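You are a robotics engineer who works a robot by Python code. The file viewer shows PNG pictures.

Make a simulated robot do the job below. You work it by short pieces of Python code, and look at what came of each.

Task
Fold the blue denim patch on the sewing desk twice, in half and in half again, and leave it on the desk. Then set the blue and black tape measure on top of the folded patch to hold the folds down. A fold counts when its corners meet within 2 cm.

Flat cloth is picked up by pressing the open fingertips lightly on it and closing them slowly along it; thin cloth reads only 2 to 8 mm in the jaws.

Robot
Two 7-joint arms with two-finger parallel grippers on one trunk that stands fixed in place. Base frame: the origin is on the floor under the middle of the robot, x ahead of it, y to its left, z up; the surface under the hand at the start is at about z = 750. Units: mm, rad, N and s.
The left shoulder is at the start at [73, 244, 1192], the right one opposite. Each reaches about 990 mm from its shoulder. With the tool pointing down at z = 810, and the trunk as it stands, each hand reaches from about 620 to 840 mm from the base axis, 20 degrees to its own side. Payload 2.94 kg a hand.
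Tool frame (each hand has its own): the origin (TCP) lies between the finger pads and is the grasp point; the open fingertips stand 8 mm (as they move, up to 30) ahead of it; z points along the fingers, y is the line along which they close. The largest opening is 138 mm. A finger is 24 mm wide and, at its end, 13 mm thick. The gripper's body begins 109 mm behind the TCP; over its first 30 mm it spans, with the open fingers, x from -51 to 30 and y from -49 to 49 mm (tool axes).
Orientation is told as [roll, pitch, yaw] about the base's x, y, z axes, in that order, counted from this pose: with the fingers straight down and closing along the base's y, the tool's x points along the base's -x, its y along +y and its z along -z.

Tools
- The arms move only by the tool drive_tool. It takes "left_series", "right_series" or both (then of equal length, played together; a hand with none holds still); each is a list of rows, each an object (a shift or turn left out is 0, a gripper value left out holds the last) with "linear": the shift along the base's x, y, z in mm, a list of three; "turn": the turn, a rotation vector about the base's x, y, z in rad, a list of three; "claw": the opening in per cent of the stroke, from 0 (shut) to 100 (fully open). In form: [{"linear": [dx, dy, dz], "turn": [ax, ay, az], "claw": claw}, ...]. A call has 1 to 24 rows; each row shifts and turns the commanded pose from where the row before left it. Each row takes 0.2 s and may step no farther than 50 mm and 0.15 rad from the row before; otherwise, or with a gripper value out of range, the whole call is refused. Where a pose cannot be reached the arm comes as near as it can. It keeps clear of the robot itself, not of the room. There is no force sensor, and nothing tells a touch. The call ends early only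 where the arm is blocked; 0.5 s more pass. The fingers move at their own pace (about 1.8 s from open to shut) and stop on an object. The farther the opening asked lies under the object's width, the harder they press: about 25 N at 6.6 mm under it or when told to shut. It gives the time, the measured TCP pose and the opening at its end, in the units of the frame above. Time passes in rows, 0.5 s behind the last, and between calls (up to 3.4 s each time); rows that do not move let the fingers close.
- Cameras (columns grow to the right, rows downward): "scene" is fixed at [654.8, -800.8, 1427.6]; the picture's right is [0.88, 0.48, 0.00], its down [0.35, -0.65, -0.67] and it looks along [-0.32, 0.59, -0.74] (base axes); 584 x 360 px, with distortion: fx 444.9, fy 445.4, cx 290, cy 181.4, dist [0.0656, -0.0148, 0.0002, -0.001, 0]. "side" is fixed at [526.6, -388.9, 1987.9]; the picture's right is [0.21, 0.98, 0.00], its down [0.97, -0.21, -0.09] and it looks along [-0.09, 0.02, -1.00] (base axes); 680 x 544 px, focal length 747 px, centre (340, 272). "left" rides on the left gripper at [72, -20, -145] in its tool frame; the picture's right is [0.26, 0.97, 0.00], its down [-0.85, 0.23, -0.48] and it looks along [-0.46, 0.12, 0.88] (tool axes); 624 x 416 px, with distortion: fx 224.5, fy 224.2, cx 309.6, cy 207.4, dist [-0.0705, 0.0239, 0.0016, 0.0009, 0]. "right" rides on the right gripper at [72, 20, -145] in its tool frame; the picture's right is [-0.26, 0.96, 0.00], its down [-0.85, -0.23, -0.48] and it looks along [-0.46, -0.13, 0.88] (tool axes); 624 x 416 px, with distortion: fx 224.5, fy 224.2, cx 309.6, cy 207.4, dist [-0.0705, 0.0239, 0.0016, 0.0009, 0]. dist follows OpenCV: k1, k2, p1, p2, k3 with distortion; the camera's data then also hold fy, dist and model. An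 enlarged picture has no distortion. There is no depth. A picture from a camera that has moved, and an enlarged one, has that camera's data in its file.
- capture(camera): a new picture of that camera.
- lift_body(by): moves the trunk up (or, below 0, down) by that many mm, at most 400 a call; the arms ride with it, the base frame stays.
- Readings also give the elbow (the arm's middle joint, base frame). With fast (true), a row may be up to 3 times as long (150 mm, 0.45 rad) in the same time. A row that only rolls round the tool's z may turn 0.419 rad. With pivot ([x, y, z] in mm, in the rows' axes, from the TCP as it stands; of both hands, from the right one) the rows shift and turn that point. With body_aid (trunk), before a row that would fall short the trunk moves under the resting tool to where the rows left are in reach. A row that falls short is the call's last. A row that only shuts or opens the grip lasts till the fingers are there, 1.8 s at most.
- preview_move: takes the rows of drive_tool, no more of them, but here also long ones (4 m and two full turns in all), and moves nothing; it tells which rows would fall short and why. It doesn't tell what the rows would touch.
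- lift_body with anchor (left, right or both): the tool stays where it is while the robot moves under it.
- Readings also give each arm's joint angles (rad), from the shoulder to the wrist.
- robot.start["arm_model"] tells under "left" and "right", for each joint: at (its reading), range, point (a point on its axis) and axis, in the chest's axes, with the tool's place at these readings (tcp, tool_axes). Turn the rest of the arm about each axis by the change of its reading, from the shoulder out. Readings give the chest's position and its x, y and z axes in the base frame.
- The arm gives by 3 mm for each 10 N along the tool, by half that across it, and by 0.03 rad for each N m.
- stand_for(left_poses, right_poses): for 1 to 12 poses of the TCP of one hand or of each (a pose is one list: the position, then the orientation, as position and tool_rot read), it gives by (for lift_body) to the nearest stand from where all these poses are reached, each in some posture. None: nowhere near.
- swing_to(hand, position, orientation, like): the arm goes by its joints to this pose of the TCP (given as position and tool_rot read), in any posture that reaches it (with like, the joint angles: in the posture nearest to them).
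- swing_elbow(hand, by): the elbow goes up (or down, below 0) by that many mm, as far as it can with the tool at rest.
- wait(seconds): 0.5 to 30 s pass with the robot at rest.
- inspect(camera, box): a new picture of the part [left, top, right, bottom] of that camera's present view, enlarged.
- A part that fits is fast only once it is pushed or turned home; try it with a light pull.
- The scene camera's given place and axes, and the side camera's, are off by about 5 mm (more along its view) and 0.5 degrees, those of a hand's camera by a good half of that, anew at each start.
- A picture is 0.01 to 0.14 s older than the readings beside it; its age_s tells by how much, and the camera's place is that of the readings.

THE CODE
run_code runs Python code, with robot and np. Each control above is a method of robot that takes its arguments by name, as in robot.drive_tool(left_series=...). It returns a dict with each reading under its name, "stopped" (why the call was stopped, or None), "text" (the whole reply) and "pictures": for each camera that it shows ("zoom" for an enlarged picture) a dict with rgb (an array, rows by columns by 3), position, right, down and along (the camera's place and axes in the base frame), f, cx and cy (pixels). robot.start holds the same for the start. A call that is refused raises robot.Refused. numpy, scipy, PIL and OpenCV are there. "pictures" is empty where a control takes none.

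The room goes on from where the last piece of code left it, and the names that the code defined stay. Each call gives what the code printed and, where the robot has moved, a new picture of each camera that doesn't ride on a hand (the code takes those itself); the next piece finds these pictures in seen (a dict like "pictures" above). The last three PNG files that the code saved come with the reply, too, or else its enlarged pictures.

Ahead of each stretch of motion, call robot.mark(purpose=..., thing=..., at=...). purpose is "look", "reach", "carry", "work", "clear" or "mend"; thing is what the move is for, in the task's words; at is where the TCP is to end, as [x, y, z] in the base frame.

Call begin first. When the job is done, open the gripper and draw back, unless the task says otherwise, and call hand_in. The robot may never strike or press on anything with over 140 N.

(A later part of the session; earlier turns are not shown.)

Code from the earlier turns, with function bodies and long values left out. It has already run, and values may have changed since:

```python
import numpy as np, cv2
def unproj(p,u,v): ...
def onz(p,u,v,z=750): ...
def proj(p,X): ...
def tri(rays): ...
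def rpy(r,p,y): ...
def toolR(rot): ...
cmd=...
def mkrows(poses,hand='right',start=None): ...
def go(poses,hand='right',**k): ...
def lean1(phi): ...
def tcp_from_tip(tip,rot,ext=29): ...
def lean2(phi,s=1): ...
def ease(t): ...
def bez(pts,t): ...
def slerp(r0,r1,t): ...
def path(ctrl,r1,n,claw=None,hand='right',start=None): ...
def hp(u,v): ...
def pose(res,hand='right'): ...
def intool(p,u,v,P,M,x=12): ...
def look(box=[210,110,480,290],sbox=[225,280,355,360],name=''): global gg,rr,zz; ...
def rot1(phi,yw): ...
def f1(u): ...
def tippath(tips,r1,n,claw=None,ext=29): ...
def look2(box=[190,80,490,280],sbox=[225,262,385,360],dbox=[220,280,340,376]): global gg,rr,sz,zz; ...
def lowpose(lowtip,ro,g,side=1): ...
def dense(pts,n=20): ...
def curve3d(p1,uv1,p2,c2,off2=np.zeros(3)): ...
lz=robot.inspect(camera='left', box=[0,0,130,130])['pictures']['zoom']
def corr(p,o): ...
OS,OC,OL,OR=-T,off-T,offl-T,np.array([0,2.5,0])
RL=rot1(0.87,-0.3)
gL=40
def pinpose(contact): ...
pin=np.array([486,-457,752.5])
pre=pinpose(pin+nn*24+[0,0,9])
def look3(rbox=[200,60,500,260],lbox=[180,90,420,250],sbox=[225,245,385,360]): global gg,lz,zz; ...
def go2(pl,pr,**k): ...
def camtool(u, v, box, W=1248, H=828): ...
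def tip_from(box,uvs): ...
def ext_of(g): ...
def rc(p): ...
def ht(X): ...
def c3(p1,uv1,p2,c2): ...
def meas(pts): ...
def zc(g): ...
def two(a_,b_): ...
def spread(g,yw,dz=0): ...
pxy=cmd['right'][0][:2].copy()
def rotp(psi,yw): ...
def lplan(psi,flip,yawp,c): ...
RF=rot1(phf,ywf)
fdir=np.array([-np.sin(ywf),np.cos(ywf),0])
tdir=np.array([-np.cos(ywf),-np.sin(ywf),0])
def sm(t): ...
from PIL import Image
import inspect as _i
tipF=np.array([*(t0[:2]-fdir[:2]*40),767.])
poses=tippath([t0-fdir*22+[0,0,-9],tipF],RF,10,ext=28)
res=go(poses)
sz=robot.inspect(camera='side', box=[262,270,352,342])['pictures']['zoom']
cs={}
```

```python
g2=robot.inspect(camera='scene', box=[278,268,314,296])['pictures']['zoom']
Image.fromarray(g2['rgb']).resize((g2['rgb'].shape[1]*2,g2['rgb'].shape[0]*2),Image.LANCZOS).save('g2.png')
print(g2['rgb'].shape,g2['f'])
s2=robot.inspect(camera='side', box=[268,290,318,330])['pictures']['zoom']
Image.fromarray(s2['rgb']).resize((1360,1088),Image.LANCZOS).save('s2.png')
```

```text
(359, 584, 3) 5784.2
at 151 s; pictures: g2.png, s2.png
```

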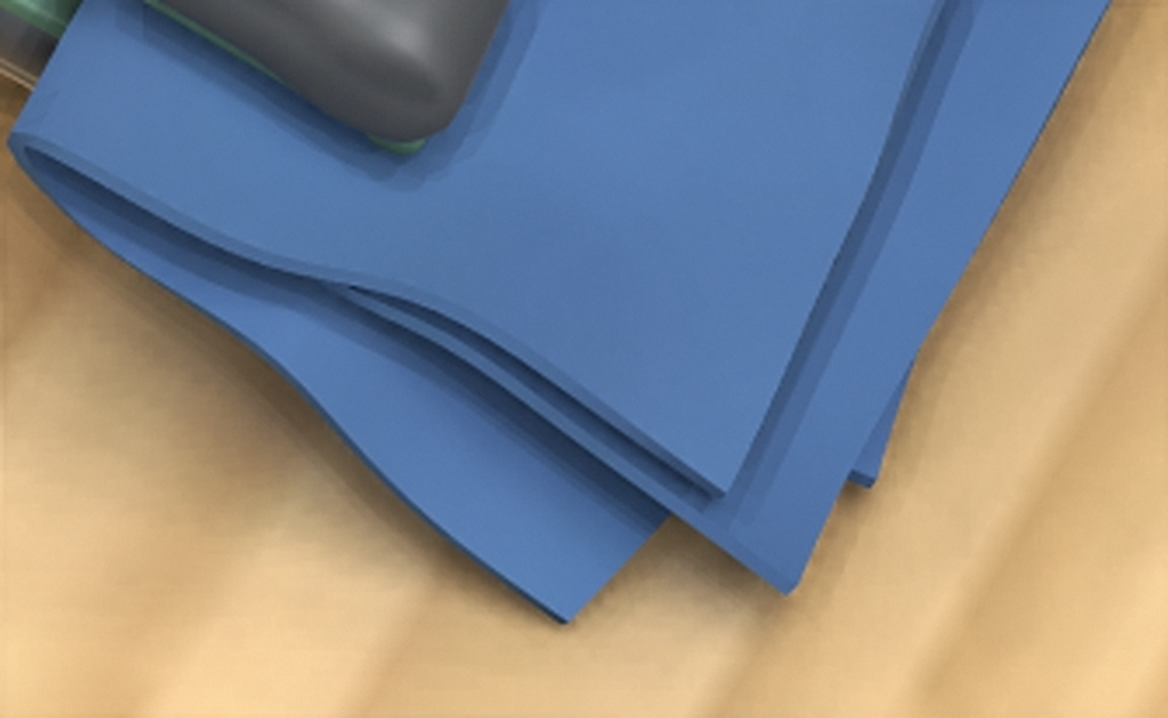

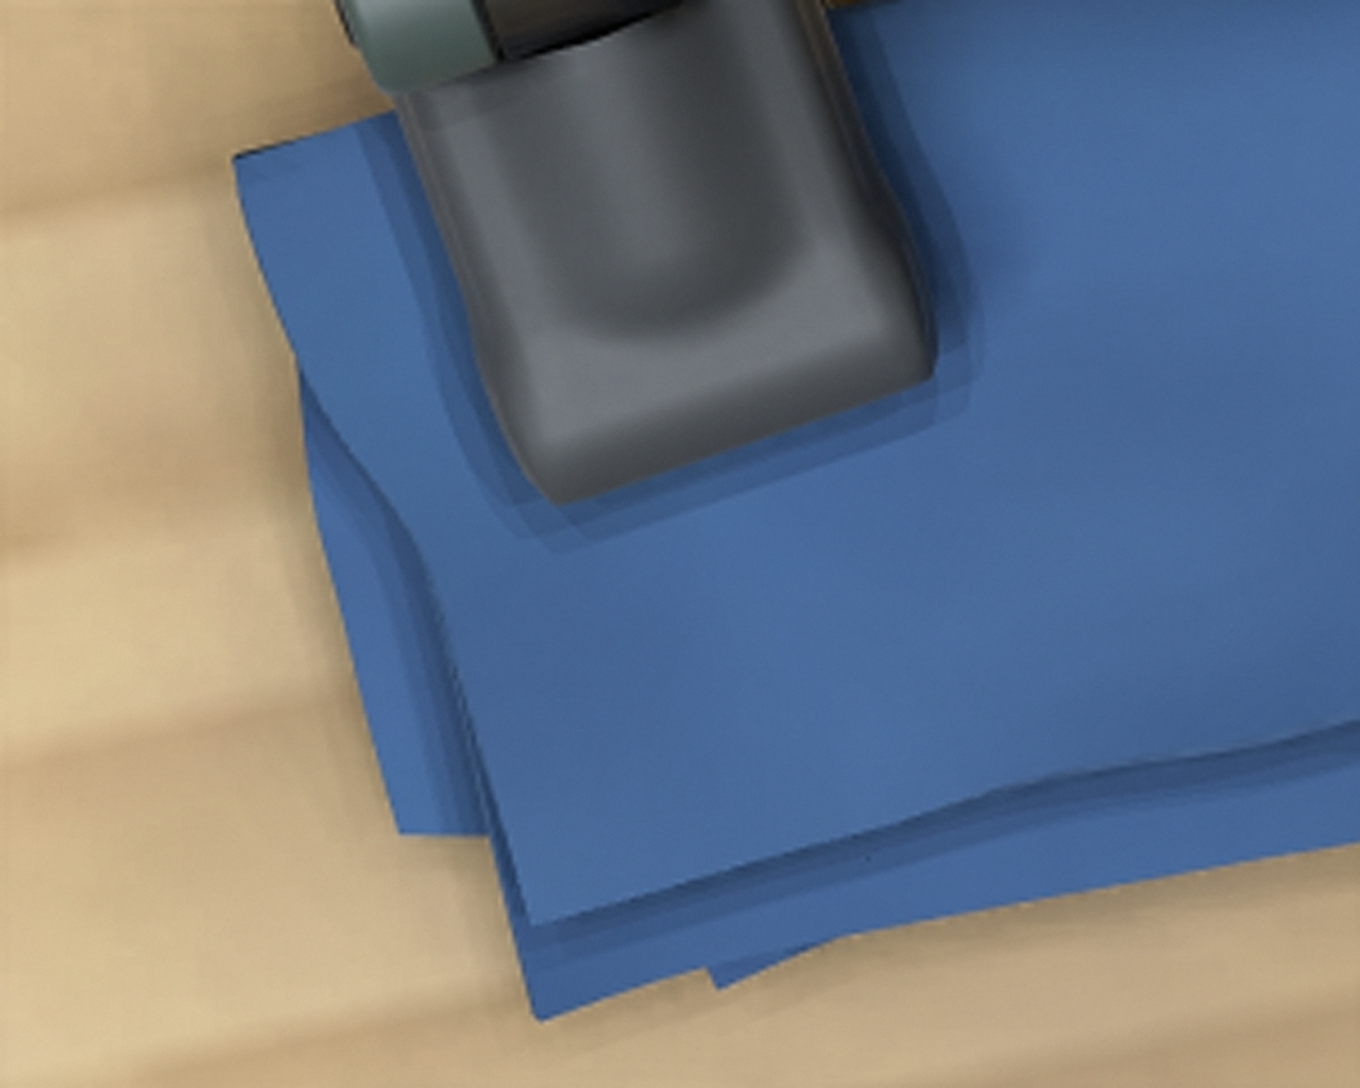

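```python
def densify(pts,n=200):
    pts=np.array(pts,float); d=np.r_[0,np.cumsum(np.linalg.norm(np.diff(pts,axis=0),axis=1))]
    s=np.linspace(0,d[-1],n); return np.c_[np.interp(s,d,pts[:,0]),np.interp(s,d,pts[:,1])]
def curve3(gp,sp):
    out=[]
    S=[unproj(corr(s2,OS),*hp(*q)) for q in densify(sp)]
    for q in gp:
        r=unproj(corr(g2,OC),*hp(*q))
        best=min((tri([r,s]) for s in S),key=lambda x:x[1][0])
        out.append(best[0])
    return np.array(out)
Ag=[(12,137),(100,178),(230,250),(320,275),(400,290),(480,332),(600,410),(724,494)]
As=[(233,157),(255,260),(300,370),(345,445),(400,520),(430,590),(480,760),(533,924)]
Dg=[(12,150),(60,215),(150,280),(240,335),(310,400),(400,495),(480,565),(566,622)]
Ds=[(233,157),(255,260),(298,360),(305,440),(318,530),(360,690),(399,833)]
for nm,g_,s_ in [('A',Ag,As),('D',Dg,Ds)]:
    c=curve3(g_,s_); print(nm); print(np.c_[(c-tipF)@fdir,(c-tipF)@tdir,c[:,2]].round(1)); print('len',np.linalg.norm(np.diff(c,axis=0),axis=1).sum())
for n in 'ABCD': print(n,((cs[n]-tipF)@fdir).round(1),((cs[n]-tipF)@tdir).round(1),cs[n][2].round(1))
```

```text
A
[[-24.1 -21.7 779.1]
 [-18.1 -22.3 778.8]
 [ -9.3 -21.9 774.7]
 [ -3.8 -20.5 772.9]
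 [  1.3 -19.4 772.4]
 [  6.8 -19.4 770.7]
 [ 15.2 -19.9 767.1]
 [ 24.  -20.3 762.7]]
len 51.64089593160568
D
[[-24.2 -21.8 777.6]
 [-21.  -22.4 772.6]
 [-14.7 -22.7 768.9]
 [ -8.2 -23.4 767.3]
 [ -2.8 -24.7 764.6]
 [  3.8 -25.7 758.3]
 [  9.5 -26.3 754.2]
 [ 15.7 -26.8 751.8]]
len 49.13375744064387
A 24.6 -20.3 764.2
B 29.5 -22.2 757.2
C 31.3 -11.5 755.3
D 15.9 -26.9 752.3
at 151 s; pictures: none, as the robot has not moved
```

```python
print(res['text'][:1500])
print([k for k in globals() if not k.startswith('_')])
print(toolR(RL))
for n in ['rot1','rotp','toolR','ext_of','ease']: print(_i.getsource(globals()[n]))
```

```text
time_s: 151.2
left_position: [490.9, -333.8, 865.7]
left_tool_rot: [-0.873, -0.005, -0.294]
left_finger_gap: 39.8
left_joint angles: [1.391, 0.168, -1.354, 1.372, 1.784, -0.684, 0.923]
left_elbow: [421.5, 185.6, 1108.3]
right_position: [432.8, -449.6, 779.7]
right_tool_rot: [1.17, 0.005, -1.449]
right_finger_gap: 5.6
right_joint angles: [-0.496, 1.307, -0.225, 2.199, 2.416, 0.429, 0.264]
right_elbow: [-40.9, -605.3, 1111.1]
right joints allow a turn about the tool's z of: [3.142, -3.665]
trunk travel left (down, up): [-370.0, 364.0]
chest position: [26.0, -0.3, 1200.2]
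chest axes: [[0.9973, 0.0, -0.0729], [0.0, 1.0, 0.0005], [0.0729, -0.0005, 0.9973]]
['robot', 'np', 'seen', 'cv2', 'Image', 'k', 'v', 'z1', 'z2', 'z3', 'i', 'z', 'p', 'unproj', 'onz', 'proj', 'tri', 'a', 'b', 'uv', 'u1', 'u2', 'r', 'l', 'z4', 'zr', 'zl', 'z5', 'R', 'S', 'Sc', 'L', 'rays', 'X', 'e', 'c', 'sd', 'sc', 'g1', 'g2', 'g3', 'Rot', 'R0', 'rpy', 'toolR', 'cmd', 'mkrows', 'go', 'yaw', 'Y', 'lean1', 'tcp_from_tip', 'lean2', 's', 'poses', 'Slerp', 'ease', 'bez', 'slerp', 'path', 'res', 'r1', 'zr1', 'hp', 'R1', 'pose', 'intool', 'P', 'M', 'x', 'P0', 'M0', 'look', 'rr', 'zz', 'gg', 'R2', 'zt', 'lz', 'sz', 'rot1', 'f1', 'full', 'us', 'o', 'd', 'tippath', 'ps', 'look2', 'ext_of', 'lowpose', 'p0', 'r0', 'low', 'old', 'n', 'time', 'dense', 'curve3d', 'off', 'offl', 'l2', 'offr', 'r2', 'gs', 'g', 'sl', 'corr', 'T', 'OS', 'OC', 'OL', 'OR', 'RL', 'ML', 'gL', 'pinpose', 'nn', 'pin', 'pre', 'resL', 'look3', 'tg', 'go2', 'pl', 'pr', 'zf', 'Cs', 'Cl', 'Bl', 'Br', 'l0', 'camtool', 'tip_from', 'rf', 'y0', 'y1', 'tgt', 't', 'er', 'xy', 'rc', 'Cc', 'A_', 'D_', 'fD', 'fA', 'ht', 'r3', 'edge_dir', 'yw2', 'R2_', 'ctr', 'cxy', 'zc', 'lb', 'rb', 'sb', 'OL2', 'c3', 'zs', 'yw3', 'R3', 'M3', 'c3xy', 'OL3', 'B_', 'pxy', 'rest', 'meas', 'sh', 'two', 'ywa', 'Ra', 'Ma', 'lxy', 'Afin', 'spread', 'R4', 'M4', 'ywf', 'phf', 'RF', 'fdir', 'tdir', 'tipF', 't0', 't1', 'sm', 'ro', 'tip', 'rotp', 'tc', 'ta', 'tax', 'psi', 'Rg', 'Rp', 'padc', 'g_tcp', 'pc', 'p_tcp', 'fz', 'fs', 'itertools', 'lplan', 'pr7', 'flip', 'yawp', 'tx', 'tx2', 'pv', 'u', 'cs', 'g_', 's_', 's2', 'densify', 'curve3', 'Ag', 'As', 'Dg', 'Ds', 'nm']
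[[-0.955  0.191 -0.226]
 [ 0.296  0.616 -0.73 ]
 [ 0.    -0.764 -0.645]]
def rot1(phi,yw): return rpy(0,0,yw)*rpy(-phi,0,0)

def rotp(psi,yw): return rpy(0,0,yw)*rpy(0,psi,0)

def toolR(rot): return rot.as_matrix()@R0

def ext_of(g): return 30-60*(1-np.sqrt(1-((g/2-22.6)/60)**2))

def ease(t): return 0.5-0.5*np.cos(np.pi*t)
at 151 s; pictures: none, as the robot has not moved
```

```python
print(gL, pin, pre, pxy)
def ft(f,t,z): return np.array([*(tipF[:2]+f*fdir[:2]+t*tdir[:2]),z])
def toft(X): X=np.array(X); return np.round([(X-tipF)@fdir,(X-tipF)@tdir,X[2]],1)
RL2=rot1(0.87,-0.15); ML2=toolR(RL2); print(ML2)
def ledge(E,gap,M):   # TCP for the lower finger's outer tip edge centre at E
    return np.array(E)-M[:,2]*ext_of(gap)-M[:,1]*(gap/2+13)
gl=6
E0=ft(47.5,-1,757)
print(ext_of(gl),ledge(E0,gl,ML2))
pv=robot.preview_move(left_series=mkrows([(ledge(E0,gl,ML2),RL2),(ledge(ft(36,-5,748),gl,ML2),RL2),(ledge(ft(27,12,752),gl,ML2),RL2)],'left'))
print(pv['text'])
```

```text
40 [ 486.  -457.   752.5] [ 493.195 -433.74   803.006] [ 485.628 -493.83 ]
[[-0.989  0.096 -0.114]
 [ 0.149  0.638 -0.756]
 [ 0.    -0.764 -0.645]]
26.708376806253234 [ 508.888 -433.048  786.452]
every row is in reach
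at 151 s; pictures: scene, side
```

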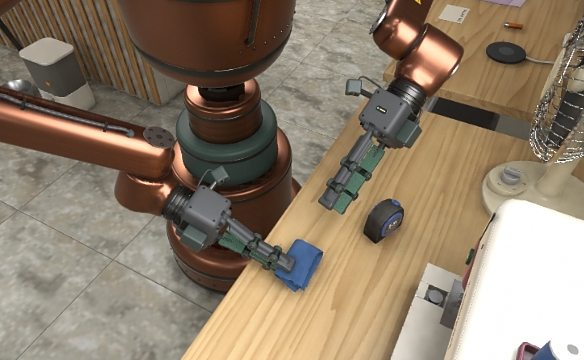

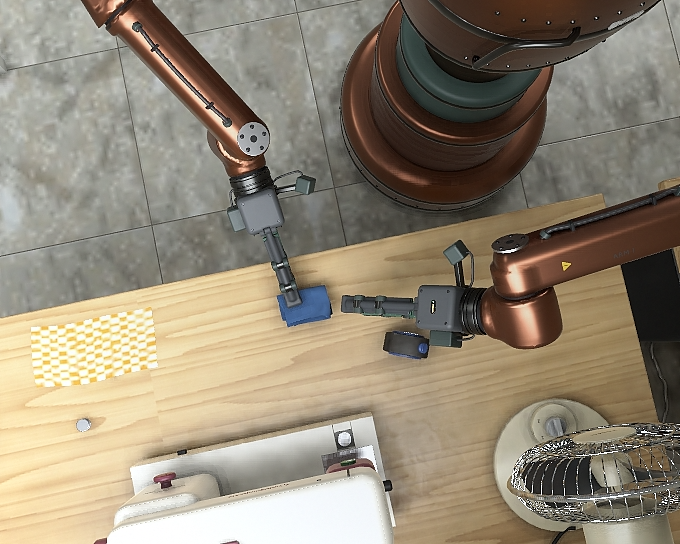

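```python
RL2=rot1(0.78,0.0); ML2=toolR(RL2)
gl=6
E0=ft(49,-2,753)
Ptgt=ledge(E0,gl,ML2)
pv=robot.preview_move(left_series=mkrows([(Ptgt,RL2),(ledge(ft(35,-6,748),gl,ML2),RL2),(ledge(ft(27,12,752),gl,ML2),RL2)],'left'))
print(pv['text'])
pl=path([ledge(ft(56,8,812),gl,ML2),Ptgt],RL2,10,claw=gl/1.382,hand='left')
for p in pl:
    M_=toolR(p[1]); print(toft(p[0]+M_[:,2]*27+M_[:,1]*16), np.round(p[0],1))
up=0.39*fdir+np.array([0,0,0.92])
pr0=cmd['right'][0].copy()
pr=[(pr0,RF,None)]*5+[(pr0+up*1.5,RF,None),(pr0+up*3,RF,None),(pr0+up*3,RF,None),(pr0+up*3,RF,17/1.382),(pr0+up*3,RF,None)]
if pv['text'].startswith('every'):
    robot.mark(purpose='reach',thing='blue denim patch',at=[float(x) for x in Ptgt])
    res=go2(pl,pr)
    look3(rbox=[220,100,380,230],lbox=[220,90,400,230],sbox=[262,232,342,312])
```

```text
every row is in reach
[ 41.8  94.2 834.2] [ 493.1 -339.4  863.9]
[ 43.5  81.9 830.6] [ 496.1 -351.6  860.3]
[ 45.8  64.3 824.3] [ 500.2 -369.   854.1]
[ 48.1  45.  815. ] [ 504.3 -388.1  844.9]
[ 49.8  27.4 803.1] [ 507.6 -405.7  833.2]
[ 50.5  13.8 789.5] [ 509.6 -419.5  819.7]
[ 50.4   5.  775.7] [ 510.1 -428.6  806. ]
[ 49.9   0.2 763.8] [ 509.8 -433.6  794.2]
[ 49.2  -1.7 755.7] [ 509.3 -435.9  786.1]
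[ 49.   -2.2 752.8] [ 509.  -436.4  783.2]
t 153.6 stopped None chest [26.0, -0.5, 1200.7]
left cmd [ 508.99  -436.433  783.24 ] meas [508.0, -435.2, 784.3] [-0.781, -0.004, 0.004] gap 5.4 [1.422, -0.208, -1.539, 0.922, 1.555, -0.496, 1.318]
right cmd [ 435.684 -450.827  780.684] meas [435.4, -448.4, 781.2] [1.168, 0.005, -1.449] gap 16.6 [-0.49, 1.316, -0.227, 2.203, 2.428, 0.435, 0.262]
at 154 s; pictures: scene, side, zr.png, g1.png, lz.png
```

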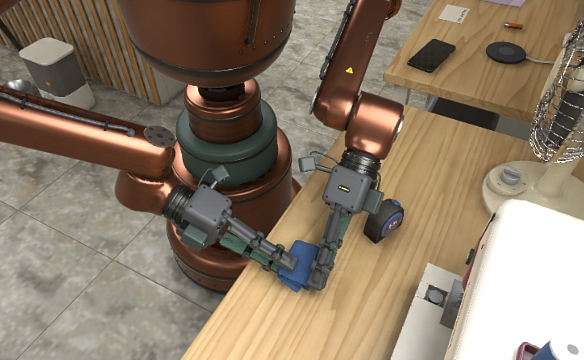

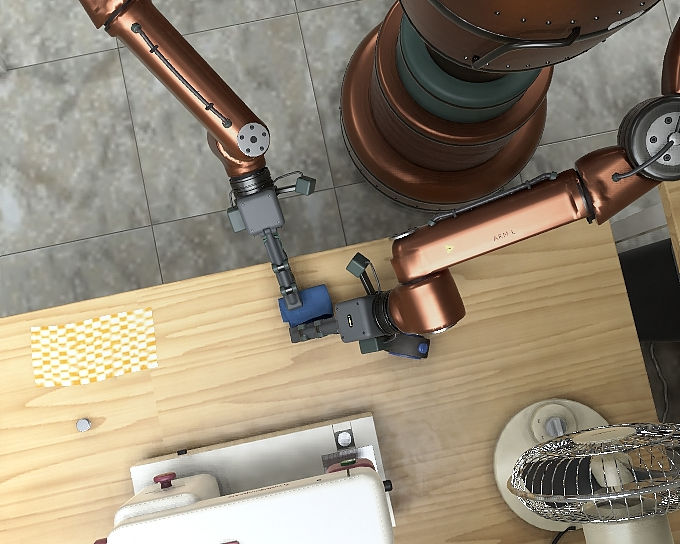

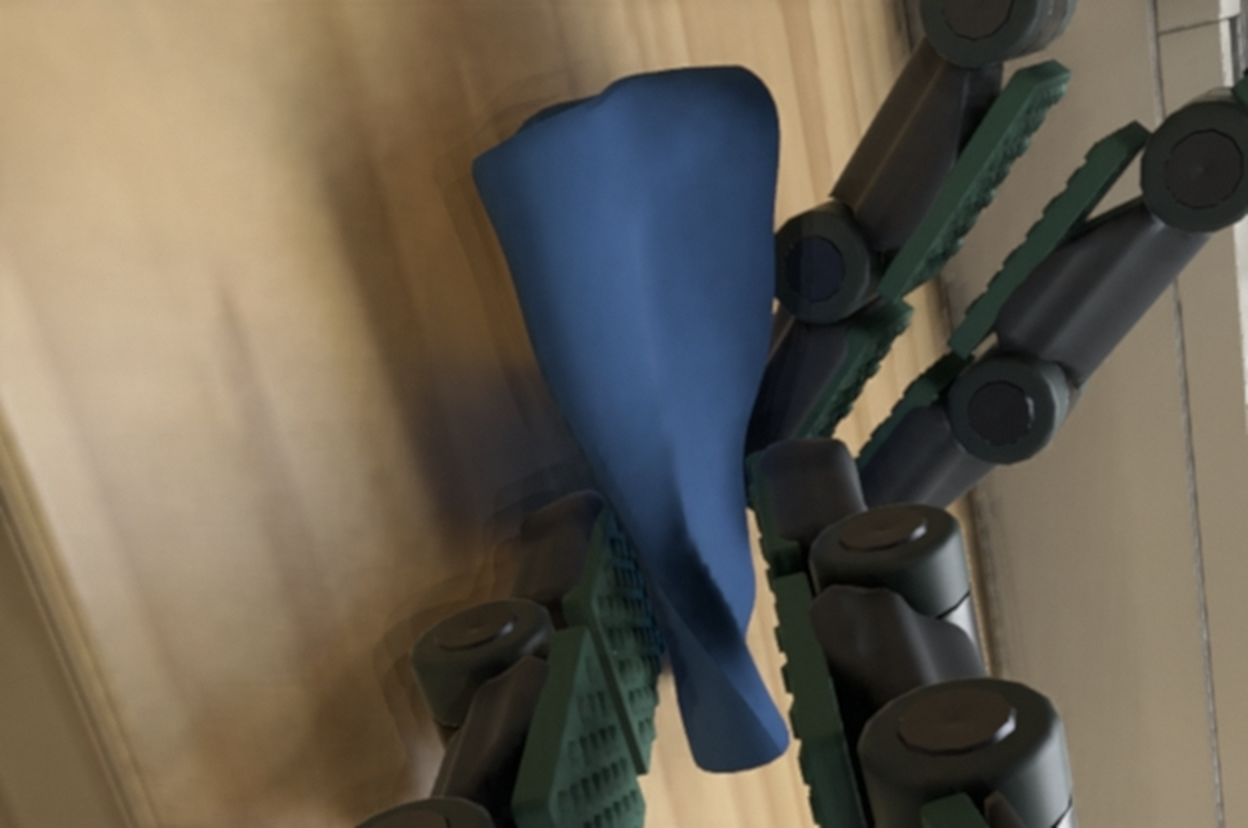

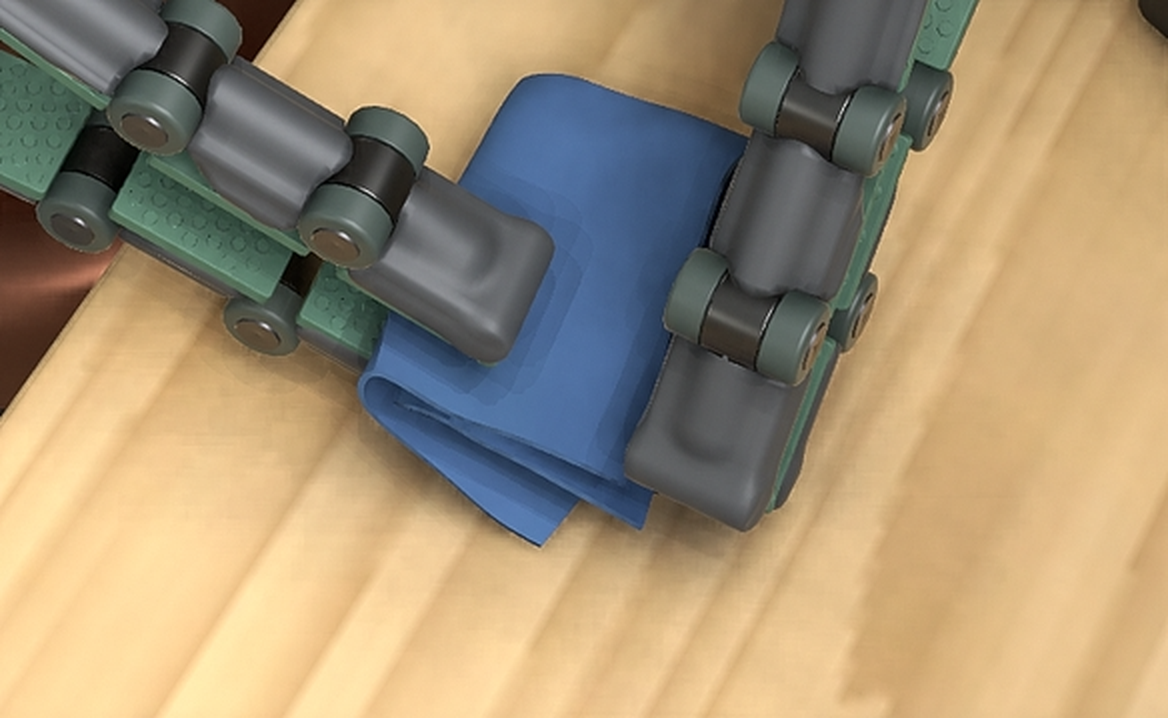

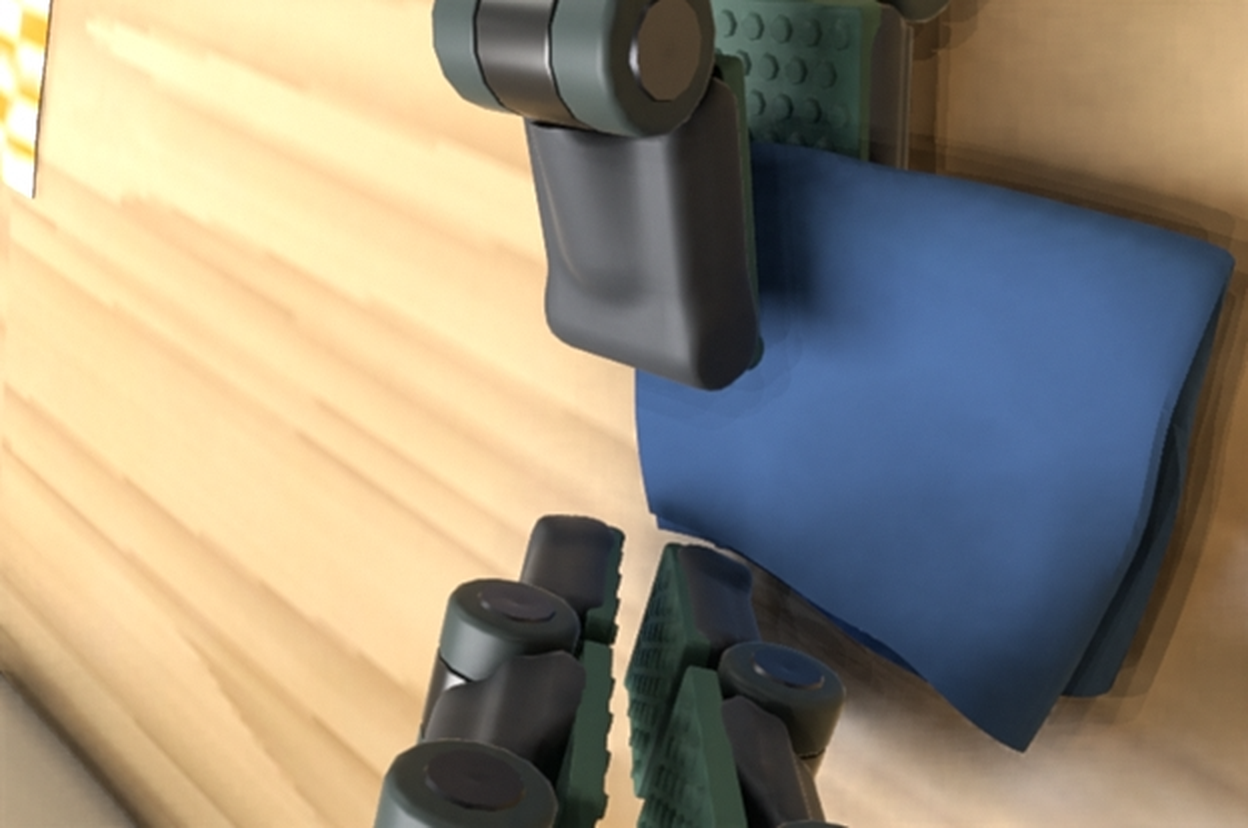

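```python
def look_corners(gbox=[278,266,322,298],sbox=[268,288,323,332]):
    global g2,s2
    g2=robot.inspect(camera='scene', box=gbox)['pictures']['zoom']
    Image.fromarray(g2['rgb']).resize((g2['rgb'].shape[1]*2,g2['rgb'].shape[0]*2),Image.LANCZOS).save('g2.png')
    s2=robot.inspect(camera='side', box=sbox)['pictures']['zoom']
    Image.fromarray(s2['rgb']).resize((s2['rgb'].shape[1]*2,s2['rgb'].shape[0]*2),Image.LANCZOS).save('s2.png')
def t2(g_,s_):
    X,e=tri([unproj(corr(g2,OC),*hp(*g_)),unproj(corr(s2,OS),*hp(*s_))]); return toft(X),round(e[0],1)
look_corners()
```

```text
at 154 s; pictures: g2.png, s2.png
```

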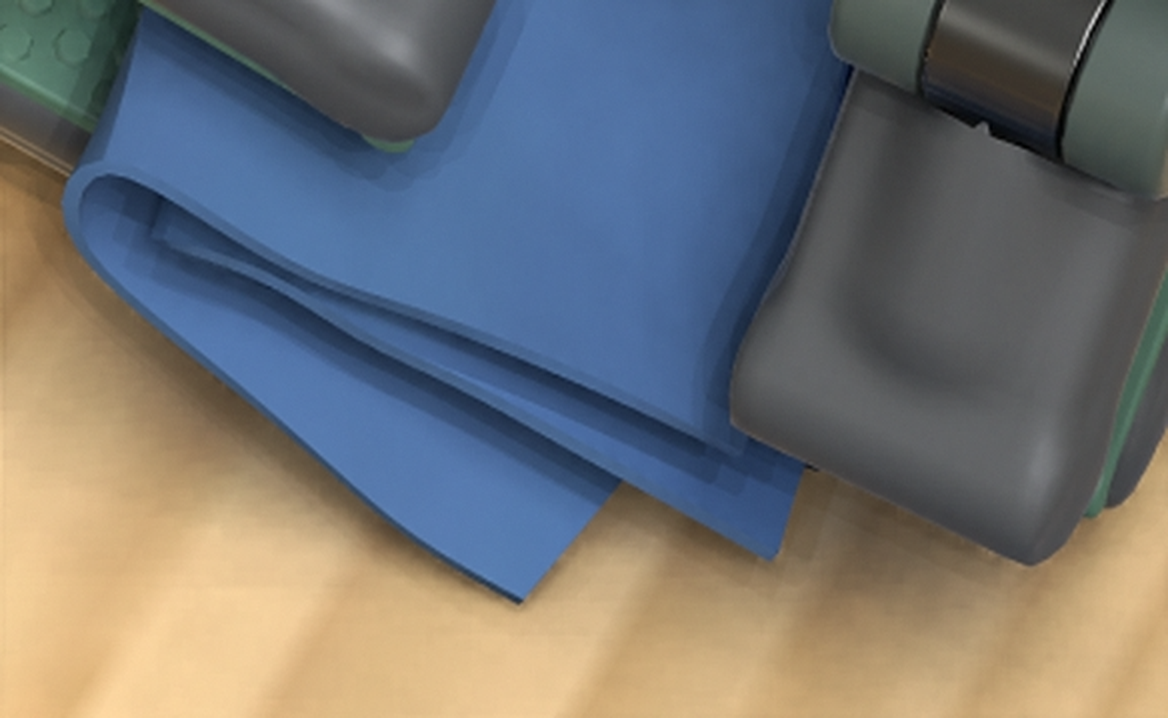

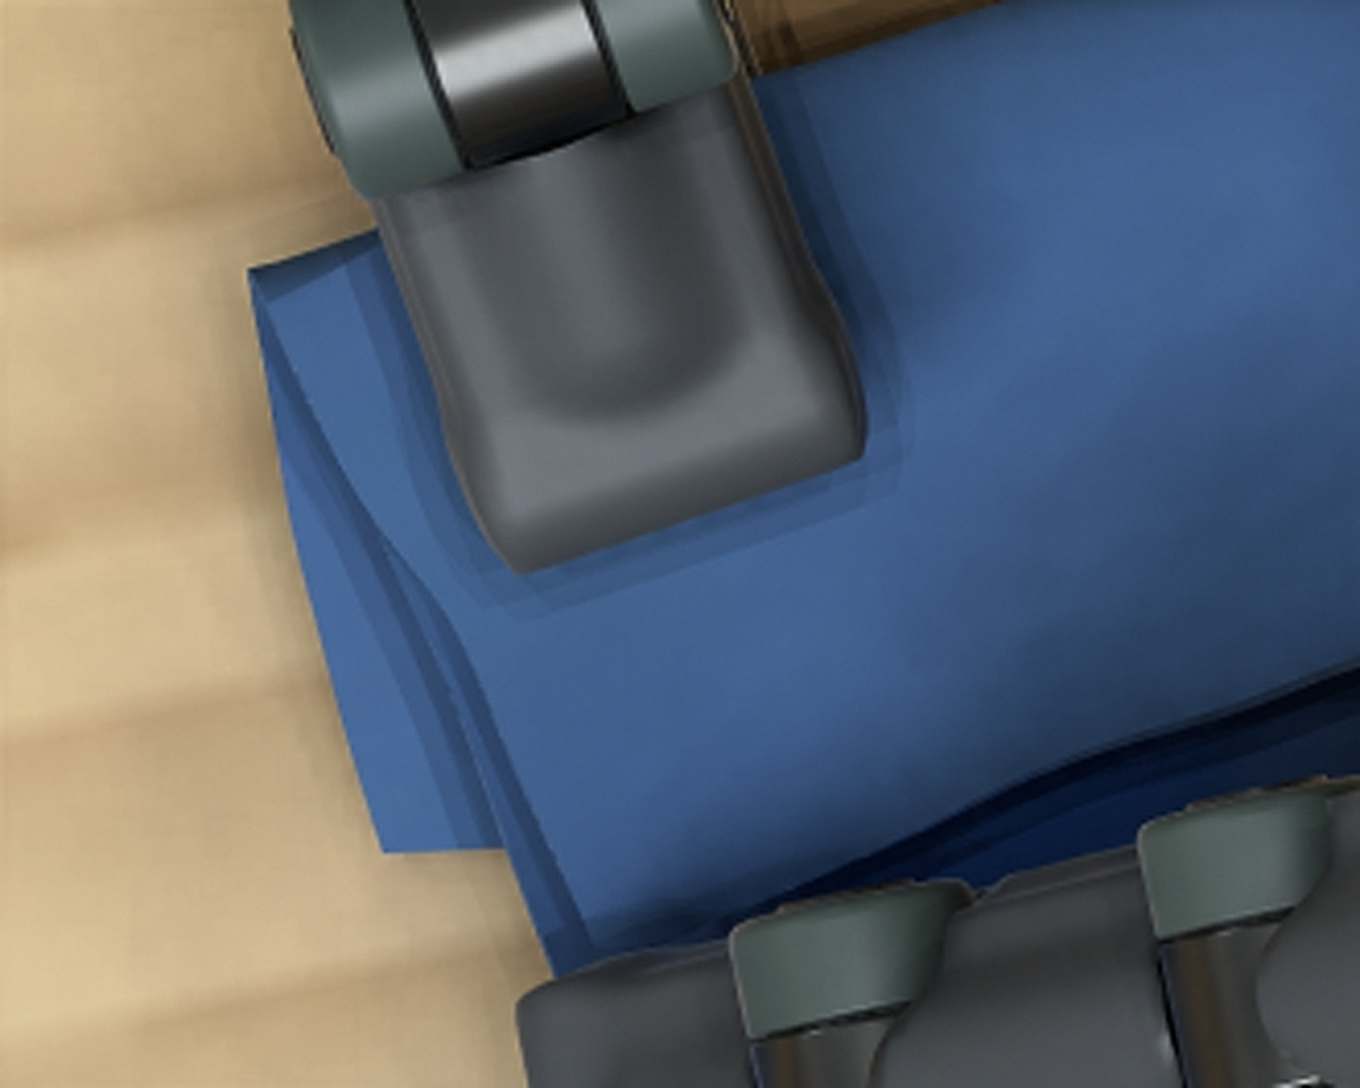

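```python
print('D',t2((521,602),(385,853)))
print('A',t2((740,455),(598,955)))
print('B',t2((773,560),(570,1010)), toft(onz(corr(g2,OC),*hp(773,560),756)))
print('C?',toft(onz(corr(g2,OC),*hp(815,470),755)))
print('crease',t2((66,205),(248,270)))
print('upper fingertip corner',t2((735,412),(520,1000)))
Ml=toolR(cmd['left'][1]); P_=np.array(res['left_position'])
print('model upper tip corner',toft(P_+Ml[:,2]*26.6-Ml[:,1]*15.7+Ml[:,0]*12),'lower',toft(P_+Ml[:,2]*26.6+Ml[:,1]*15.7+Ml[:,0]*12))
print('A L',tri([unproj(corr(g2,OC),*hp(740,455)),unproj(lz,*hp(652,513))]), toft(tri([unproj(corr(g2,OC),*hp(740,455)),unproj(lz,*hp(652,513))])[0]))
print('B L',tri([unproj(corr(g2,OC),*hp(773,560)),unproj(lz,*hp(659,528))]), toft(tri([unproj(corr(g2,OC),*hp(773,560)),unproj(lz,*hp(659,528))])[0]))
```

```text
D (array([ 19.3, -26.5, 751.5]), np.float64(0.3))
A (array([ 31.3, -14.6, 761.3]), np.float64(0.3))
B (array([ 34.5, -17.8, 753.6]), np.float64(1.0)) [ 35.9 -18.9 756. ]
C? [ 36.1 -10.3 755. ]
crease (array([-18.7, -21.3, 776.1]), np.float64(0.3))
upper fingertip corner (array([ 32.6, -19.6, 776.6]), np.float64(0.0))
model upper tip corner [ 33.5 -21.5 776.4] lower [ 36.2   0.7 754.3]
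A L (array([ 495.888, -457.496,  762.22 ]), [np.float64(2.832781940504633), np.float64(2.832781940504525)]) [ 34.3 -14.  762.2]
B L (array([ 500.392, -460.597,  755.574]), [np.float64(2.8237567450923393), np.float64(2.823756745092367)]) [ 38.4 -17.6 755.6]
at 154 s; pictures: none, as the robot has not moved
```

```python
p0=cmd['left'][0].copy()
def dft(f,t,z): return f*fdir+t*tdir+np.array([0,0,z])
seq=[dft(1.8,0,-2),dft(2.2,-0.3,-4.8),dft(1.5,-0.6,-5.6),dft(-0.5,-1.3,-5.6),dft(-3,-2.2,-5.6),dft(-5.5,-3.1,-5.6),dft(-8,-4,-5.6),dft(-9.5,-4.5,-5.6)]
poses=[(p0+d,RL2,None) for d in seq]
robot.mark(purpose='work',thing='blue denim patch',at=[float(x) for x in poses[-1][0]])
res=go(poses,'left')
lz=robot.inspect(camera='left', box=[220,90,400,230])['pictures']['zoom']
Image.fromarray(lz['rgb']).resize((1248,828),Image.LANCZOS).save('lz.png')
look_corners()
```

```text
t 155.4 stopped None cmd [ 500.11  -442.057  777.64 ] meas [498.1, -440.6, 778.6] [-0.781, -0.007, 0.004] gap 5.4 joints [1.414, -0.223, -1.555, 0.916, 1.527, -0.482, 1.347] chest [25.9, -0.4, 1200.7]
at 155 s; pictures: scene, side, lz.png, g2.png, s2.png
```

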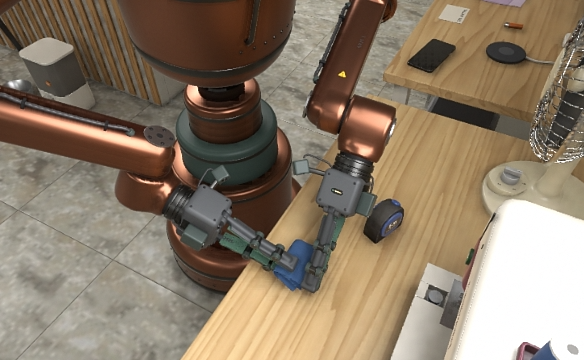

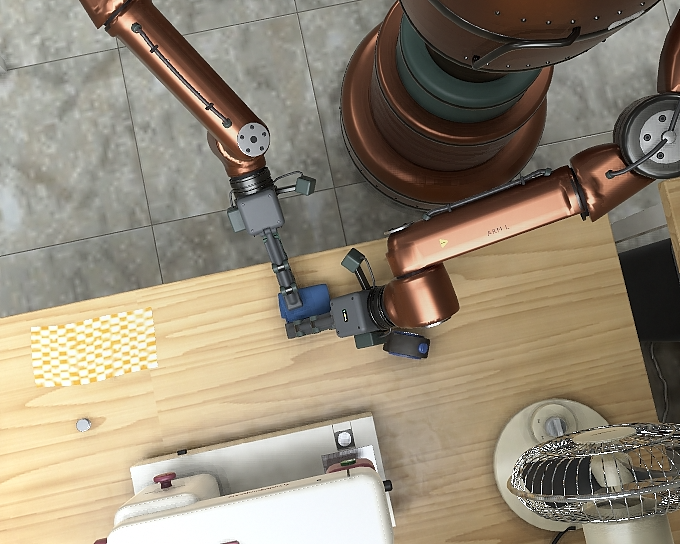

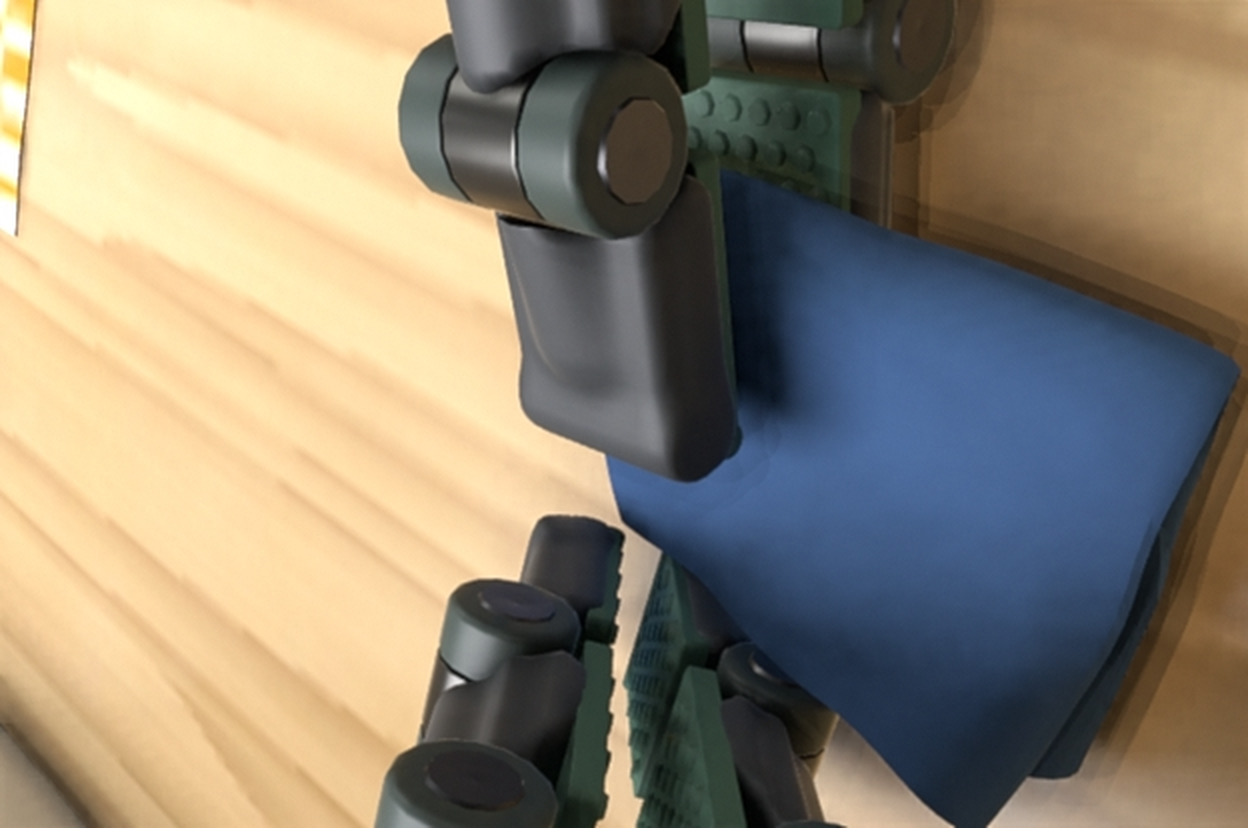

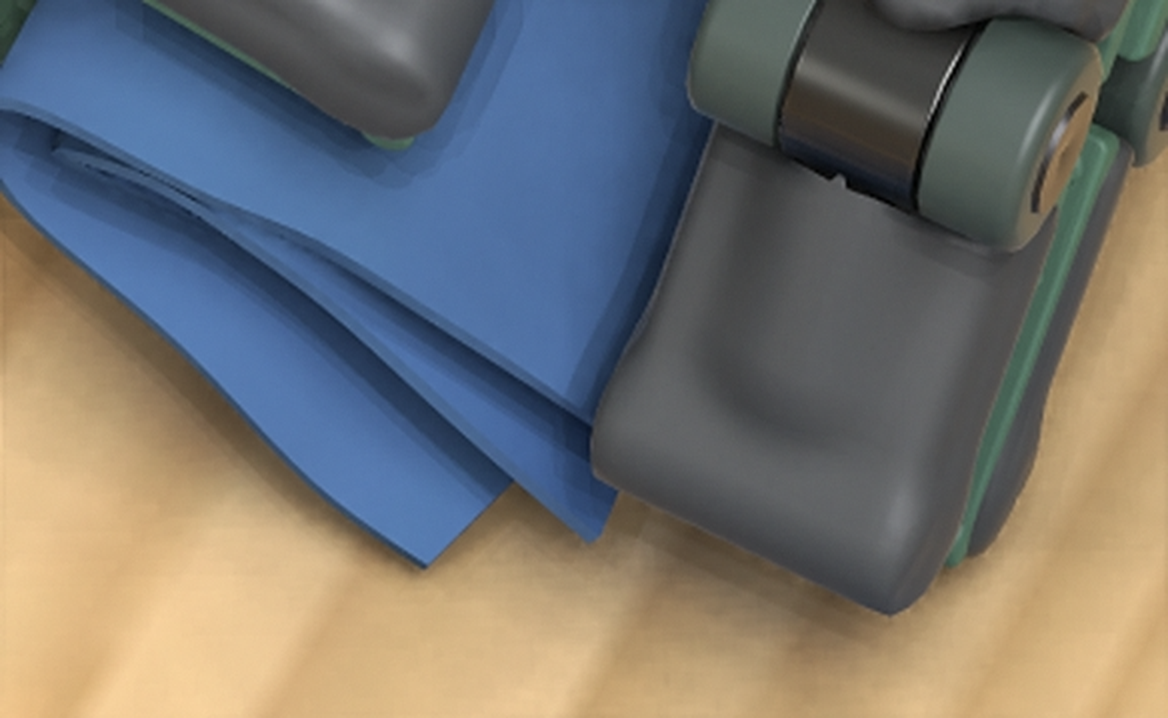

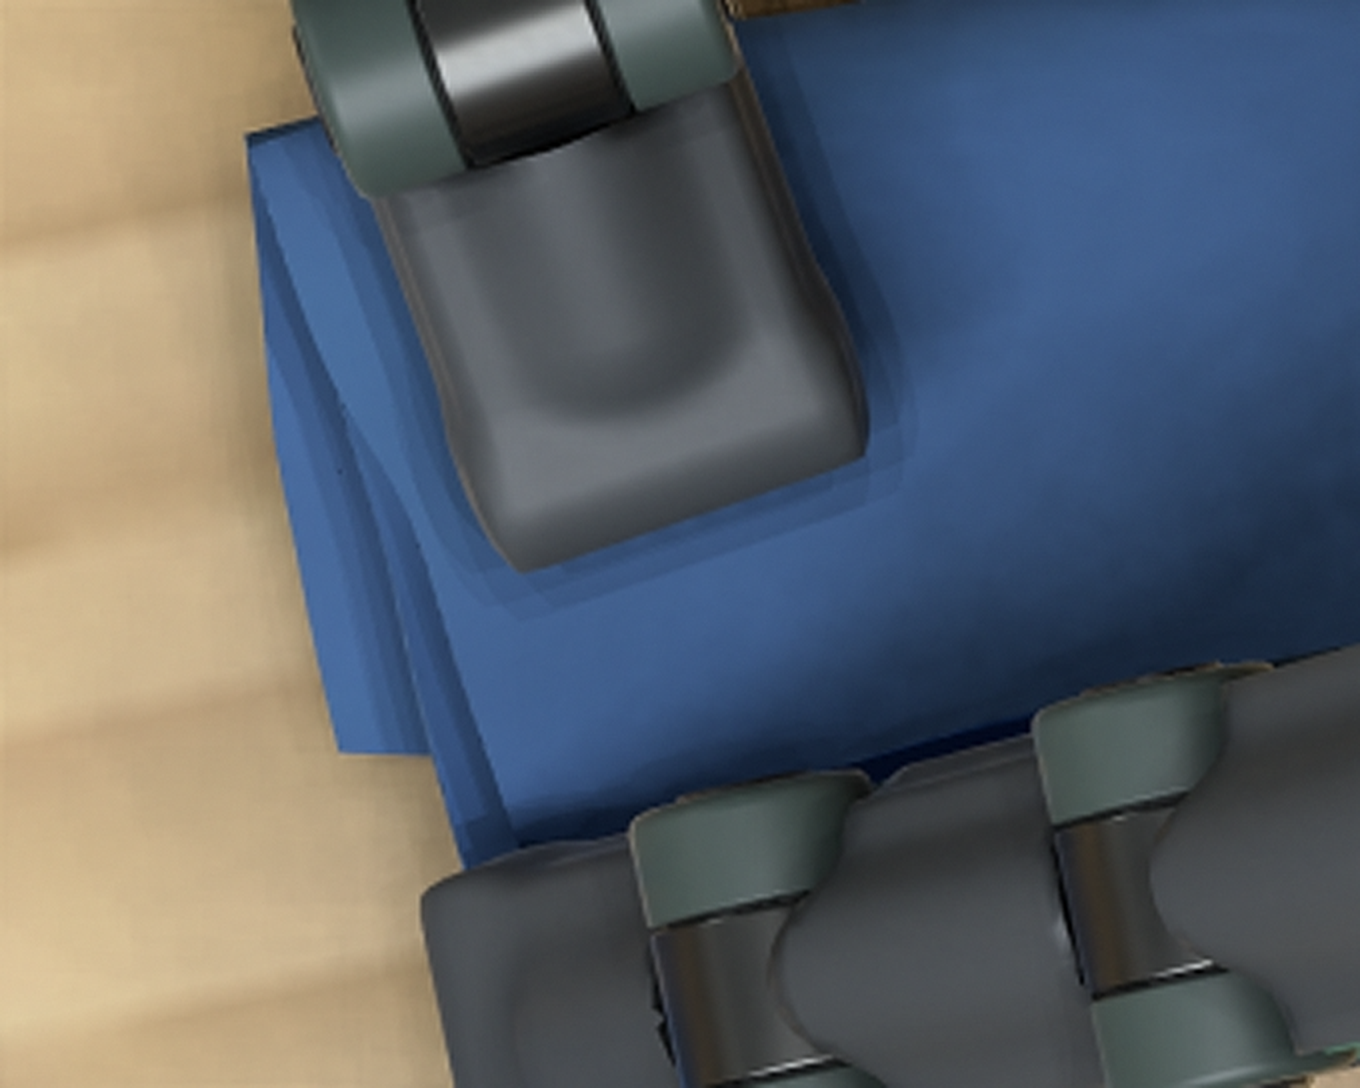

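```python
print('D',t2((425,568),(339,752)))
print('B',[toft(onz(corr(g2,OC),*hp(594,543),z)) for z in (751,753,755)])
print('crease',toft(onz(corr(s2,OS),*hp(247,135),777)))
P_=np.array(res['left_position'])
print('model upper tip corner',toft(P_+Ml[:,2]*26.6-Ml[:,1]*15.7+Ml[:,0]*12),'lower',toft(P_+Ml[:,2]*26.6+Ml[:,1]*15.7+Ml[:,0]*12))
zz=robot.inspect(camera='right', box=[220,100,380,240])['pictures']['zoom']
Image.fromarray(zz['rgb']).resize((1248,828),Image.LANCZOS).save('zr.png')
gg=robot.inspect(camera='scene', box=[268,250,328,300])['pictures']['zoom']
Image.fromarray(gg['rgb']).resize((1168,718),Image.LANCZOS).save('g1.png')
```

```text
D (array([ 12. , -27.2, 752.9]), np.float64(0.3))
B [array([ 22.3, -19.8, 751. ]), array([ 22.6, -20.9, 753. ]), array([ 23. , -21.9, 755. ])]
crease [-26.8 -18.4 777. ]
model upper tip corner [ 23.  -25.6 770.7] lower [ 25.8  -3.5 748.6]
at 155 s; pictures: zr.png, g1.png
```

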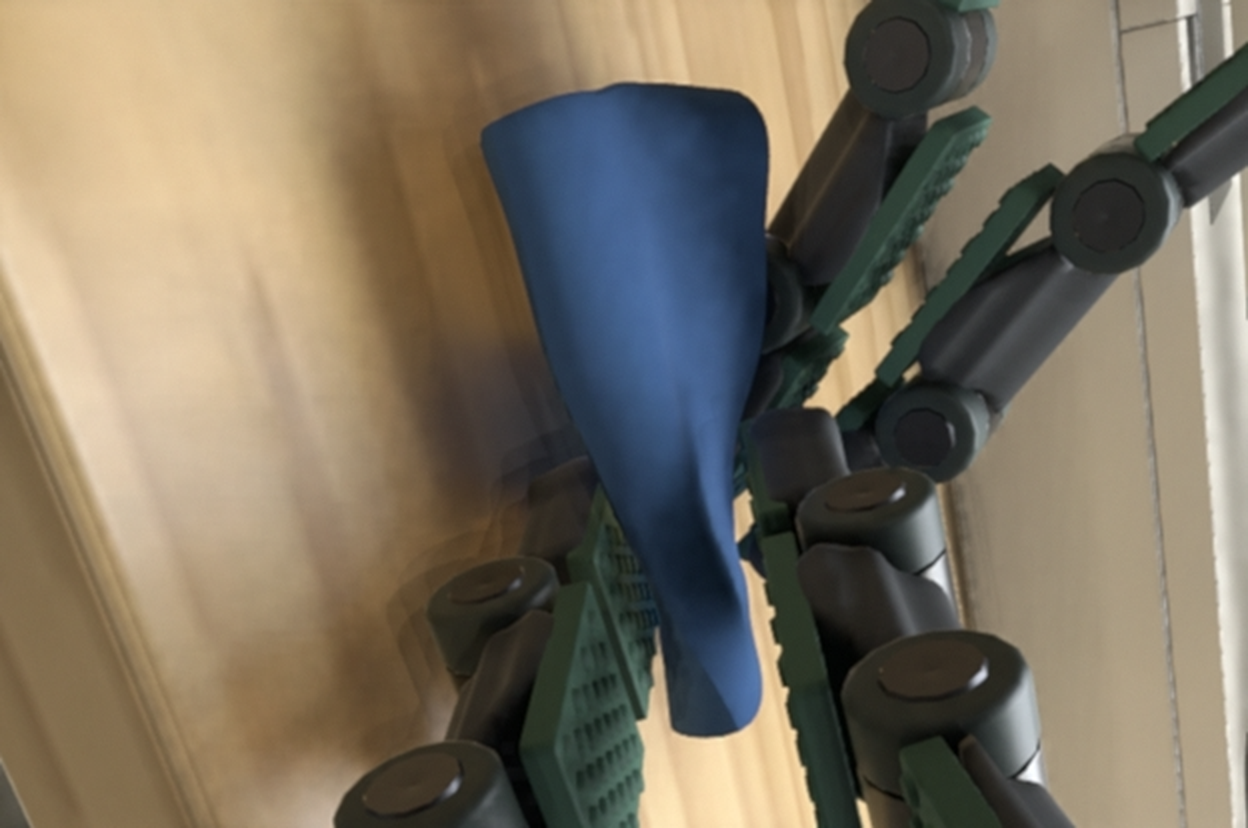

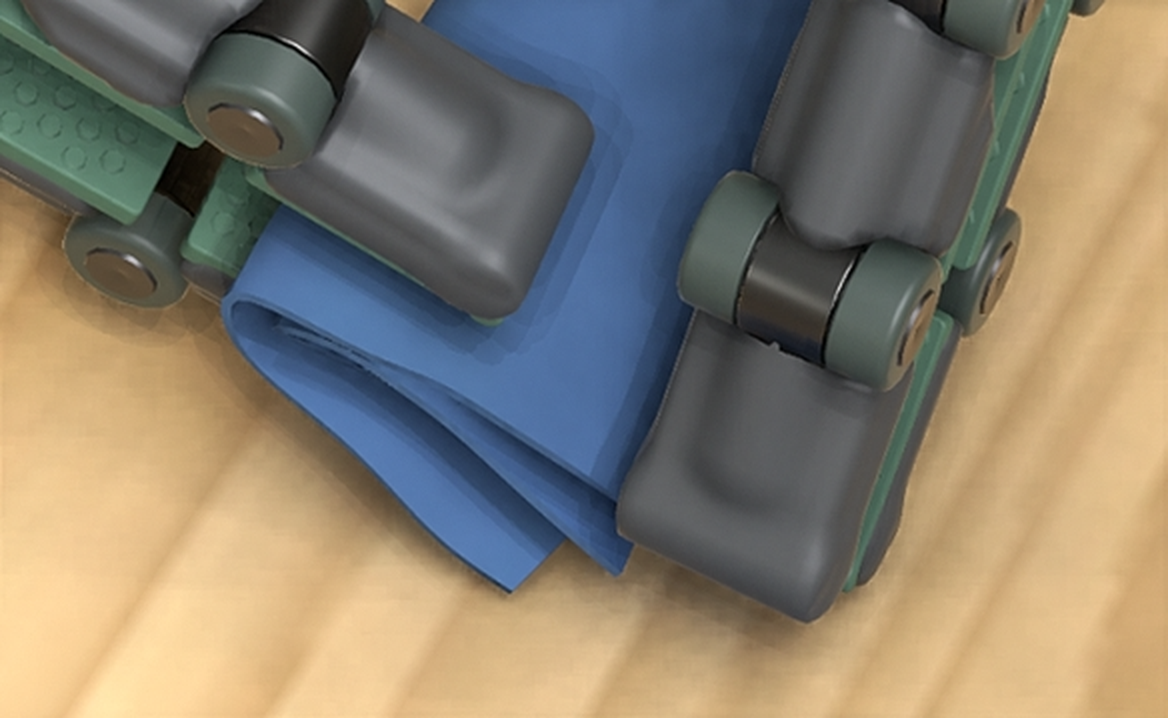

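```python
ctrl=[ledge(ft(58,-6,750),gl,ML2),ledge(ft(54,4,796),gl,ML2),ledge(ft(27,21,779),gl,ML2)]
poses=path(ctrl,RL2,9,hand='left')
for p in poses: print(toft(p[0]+ML2[:,2]*ext_of(gl)+ML2[:,1]*16))
robot.mark(purpose='reach',thing='blue denim patch',at=[float(x) for x in poses[-1][0]])
res=go(poses,'left')
lz=robot.inspect(camera='left', box=[220,110,420,270])['pictures']['zoom']
Image.fromarray(lz['rgb']).resize((1248,828),Image.LANCZOS).save('lz.png')
look_corners(gbox=[274,264,322,298])
```

```text
[ 41.1  -6.4 747.8]
[ 45.1  -5.9 749.9]
[ 49.1  -4.4 755.8]
[ 50.9  -1.2 765.3]
[ 48.7   3.7 775.3]
[ 42.9   9.6 781.6]
[ 35.5  15.3 782.5]
[ 29.4  19.5 780.4]
[ 27.  21. 779.]
t 157.6 stopped None cmd [ 484.351 -416.285  809.24 ] meas [482.9, -413.2, 810.1] [-0.781, -0.007, 0.004] gap 5.4 joints [1.487, -0.07, -1.642, 1.215, 1.328, -0.428, 1.693] chest [26.3, -0.8, 1199.6]
at 158 s; pictures: scene, side, lz.png, g2.png, s2.png
```

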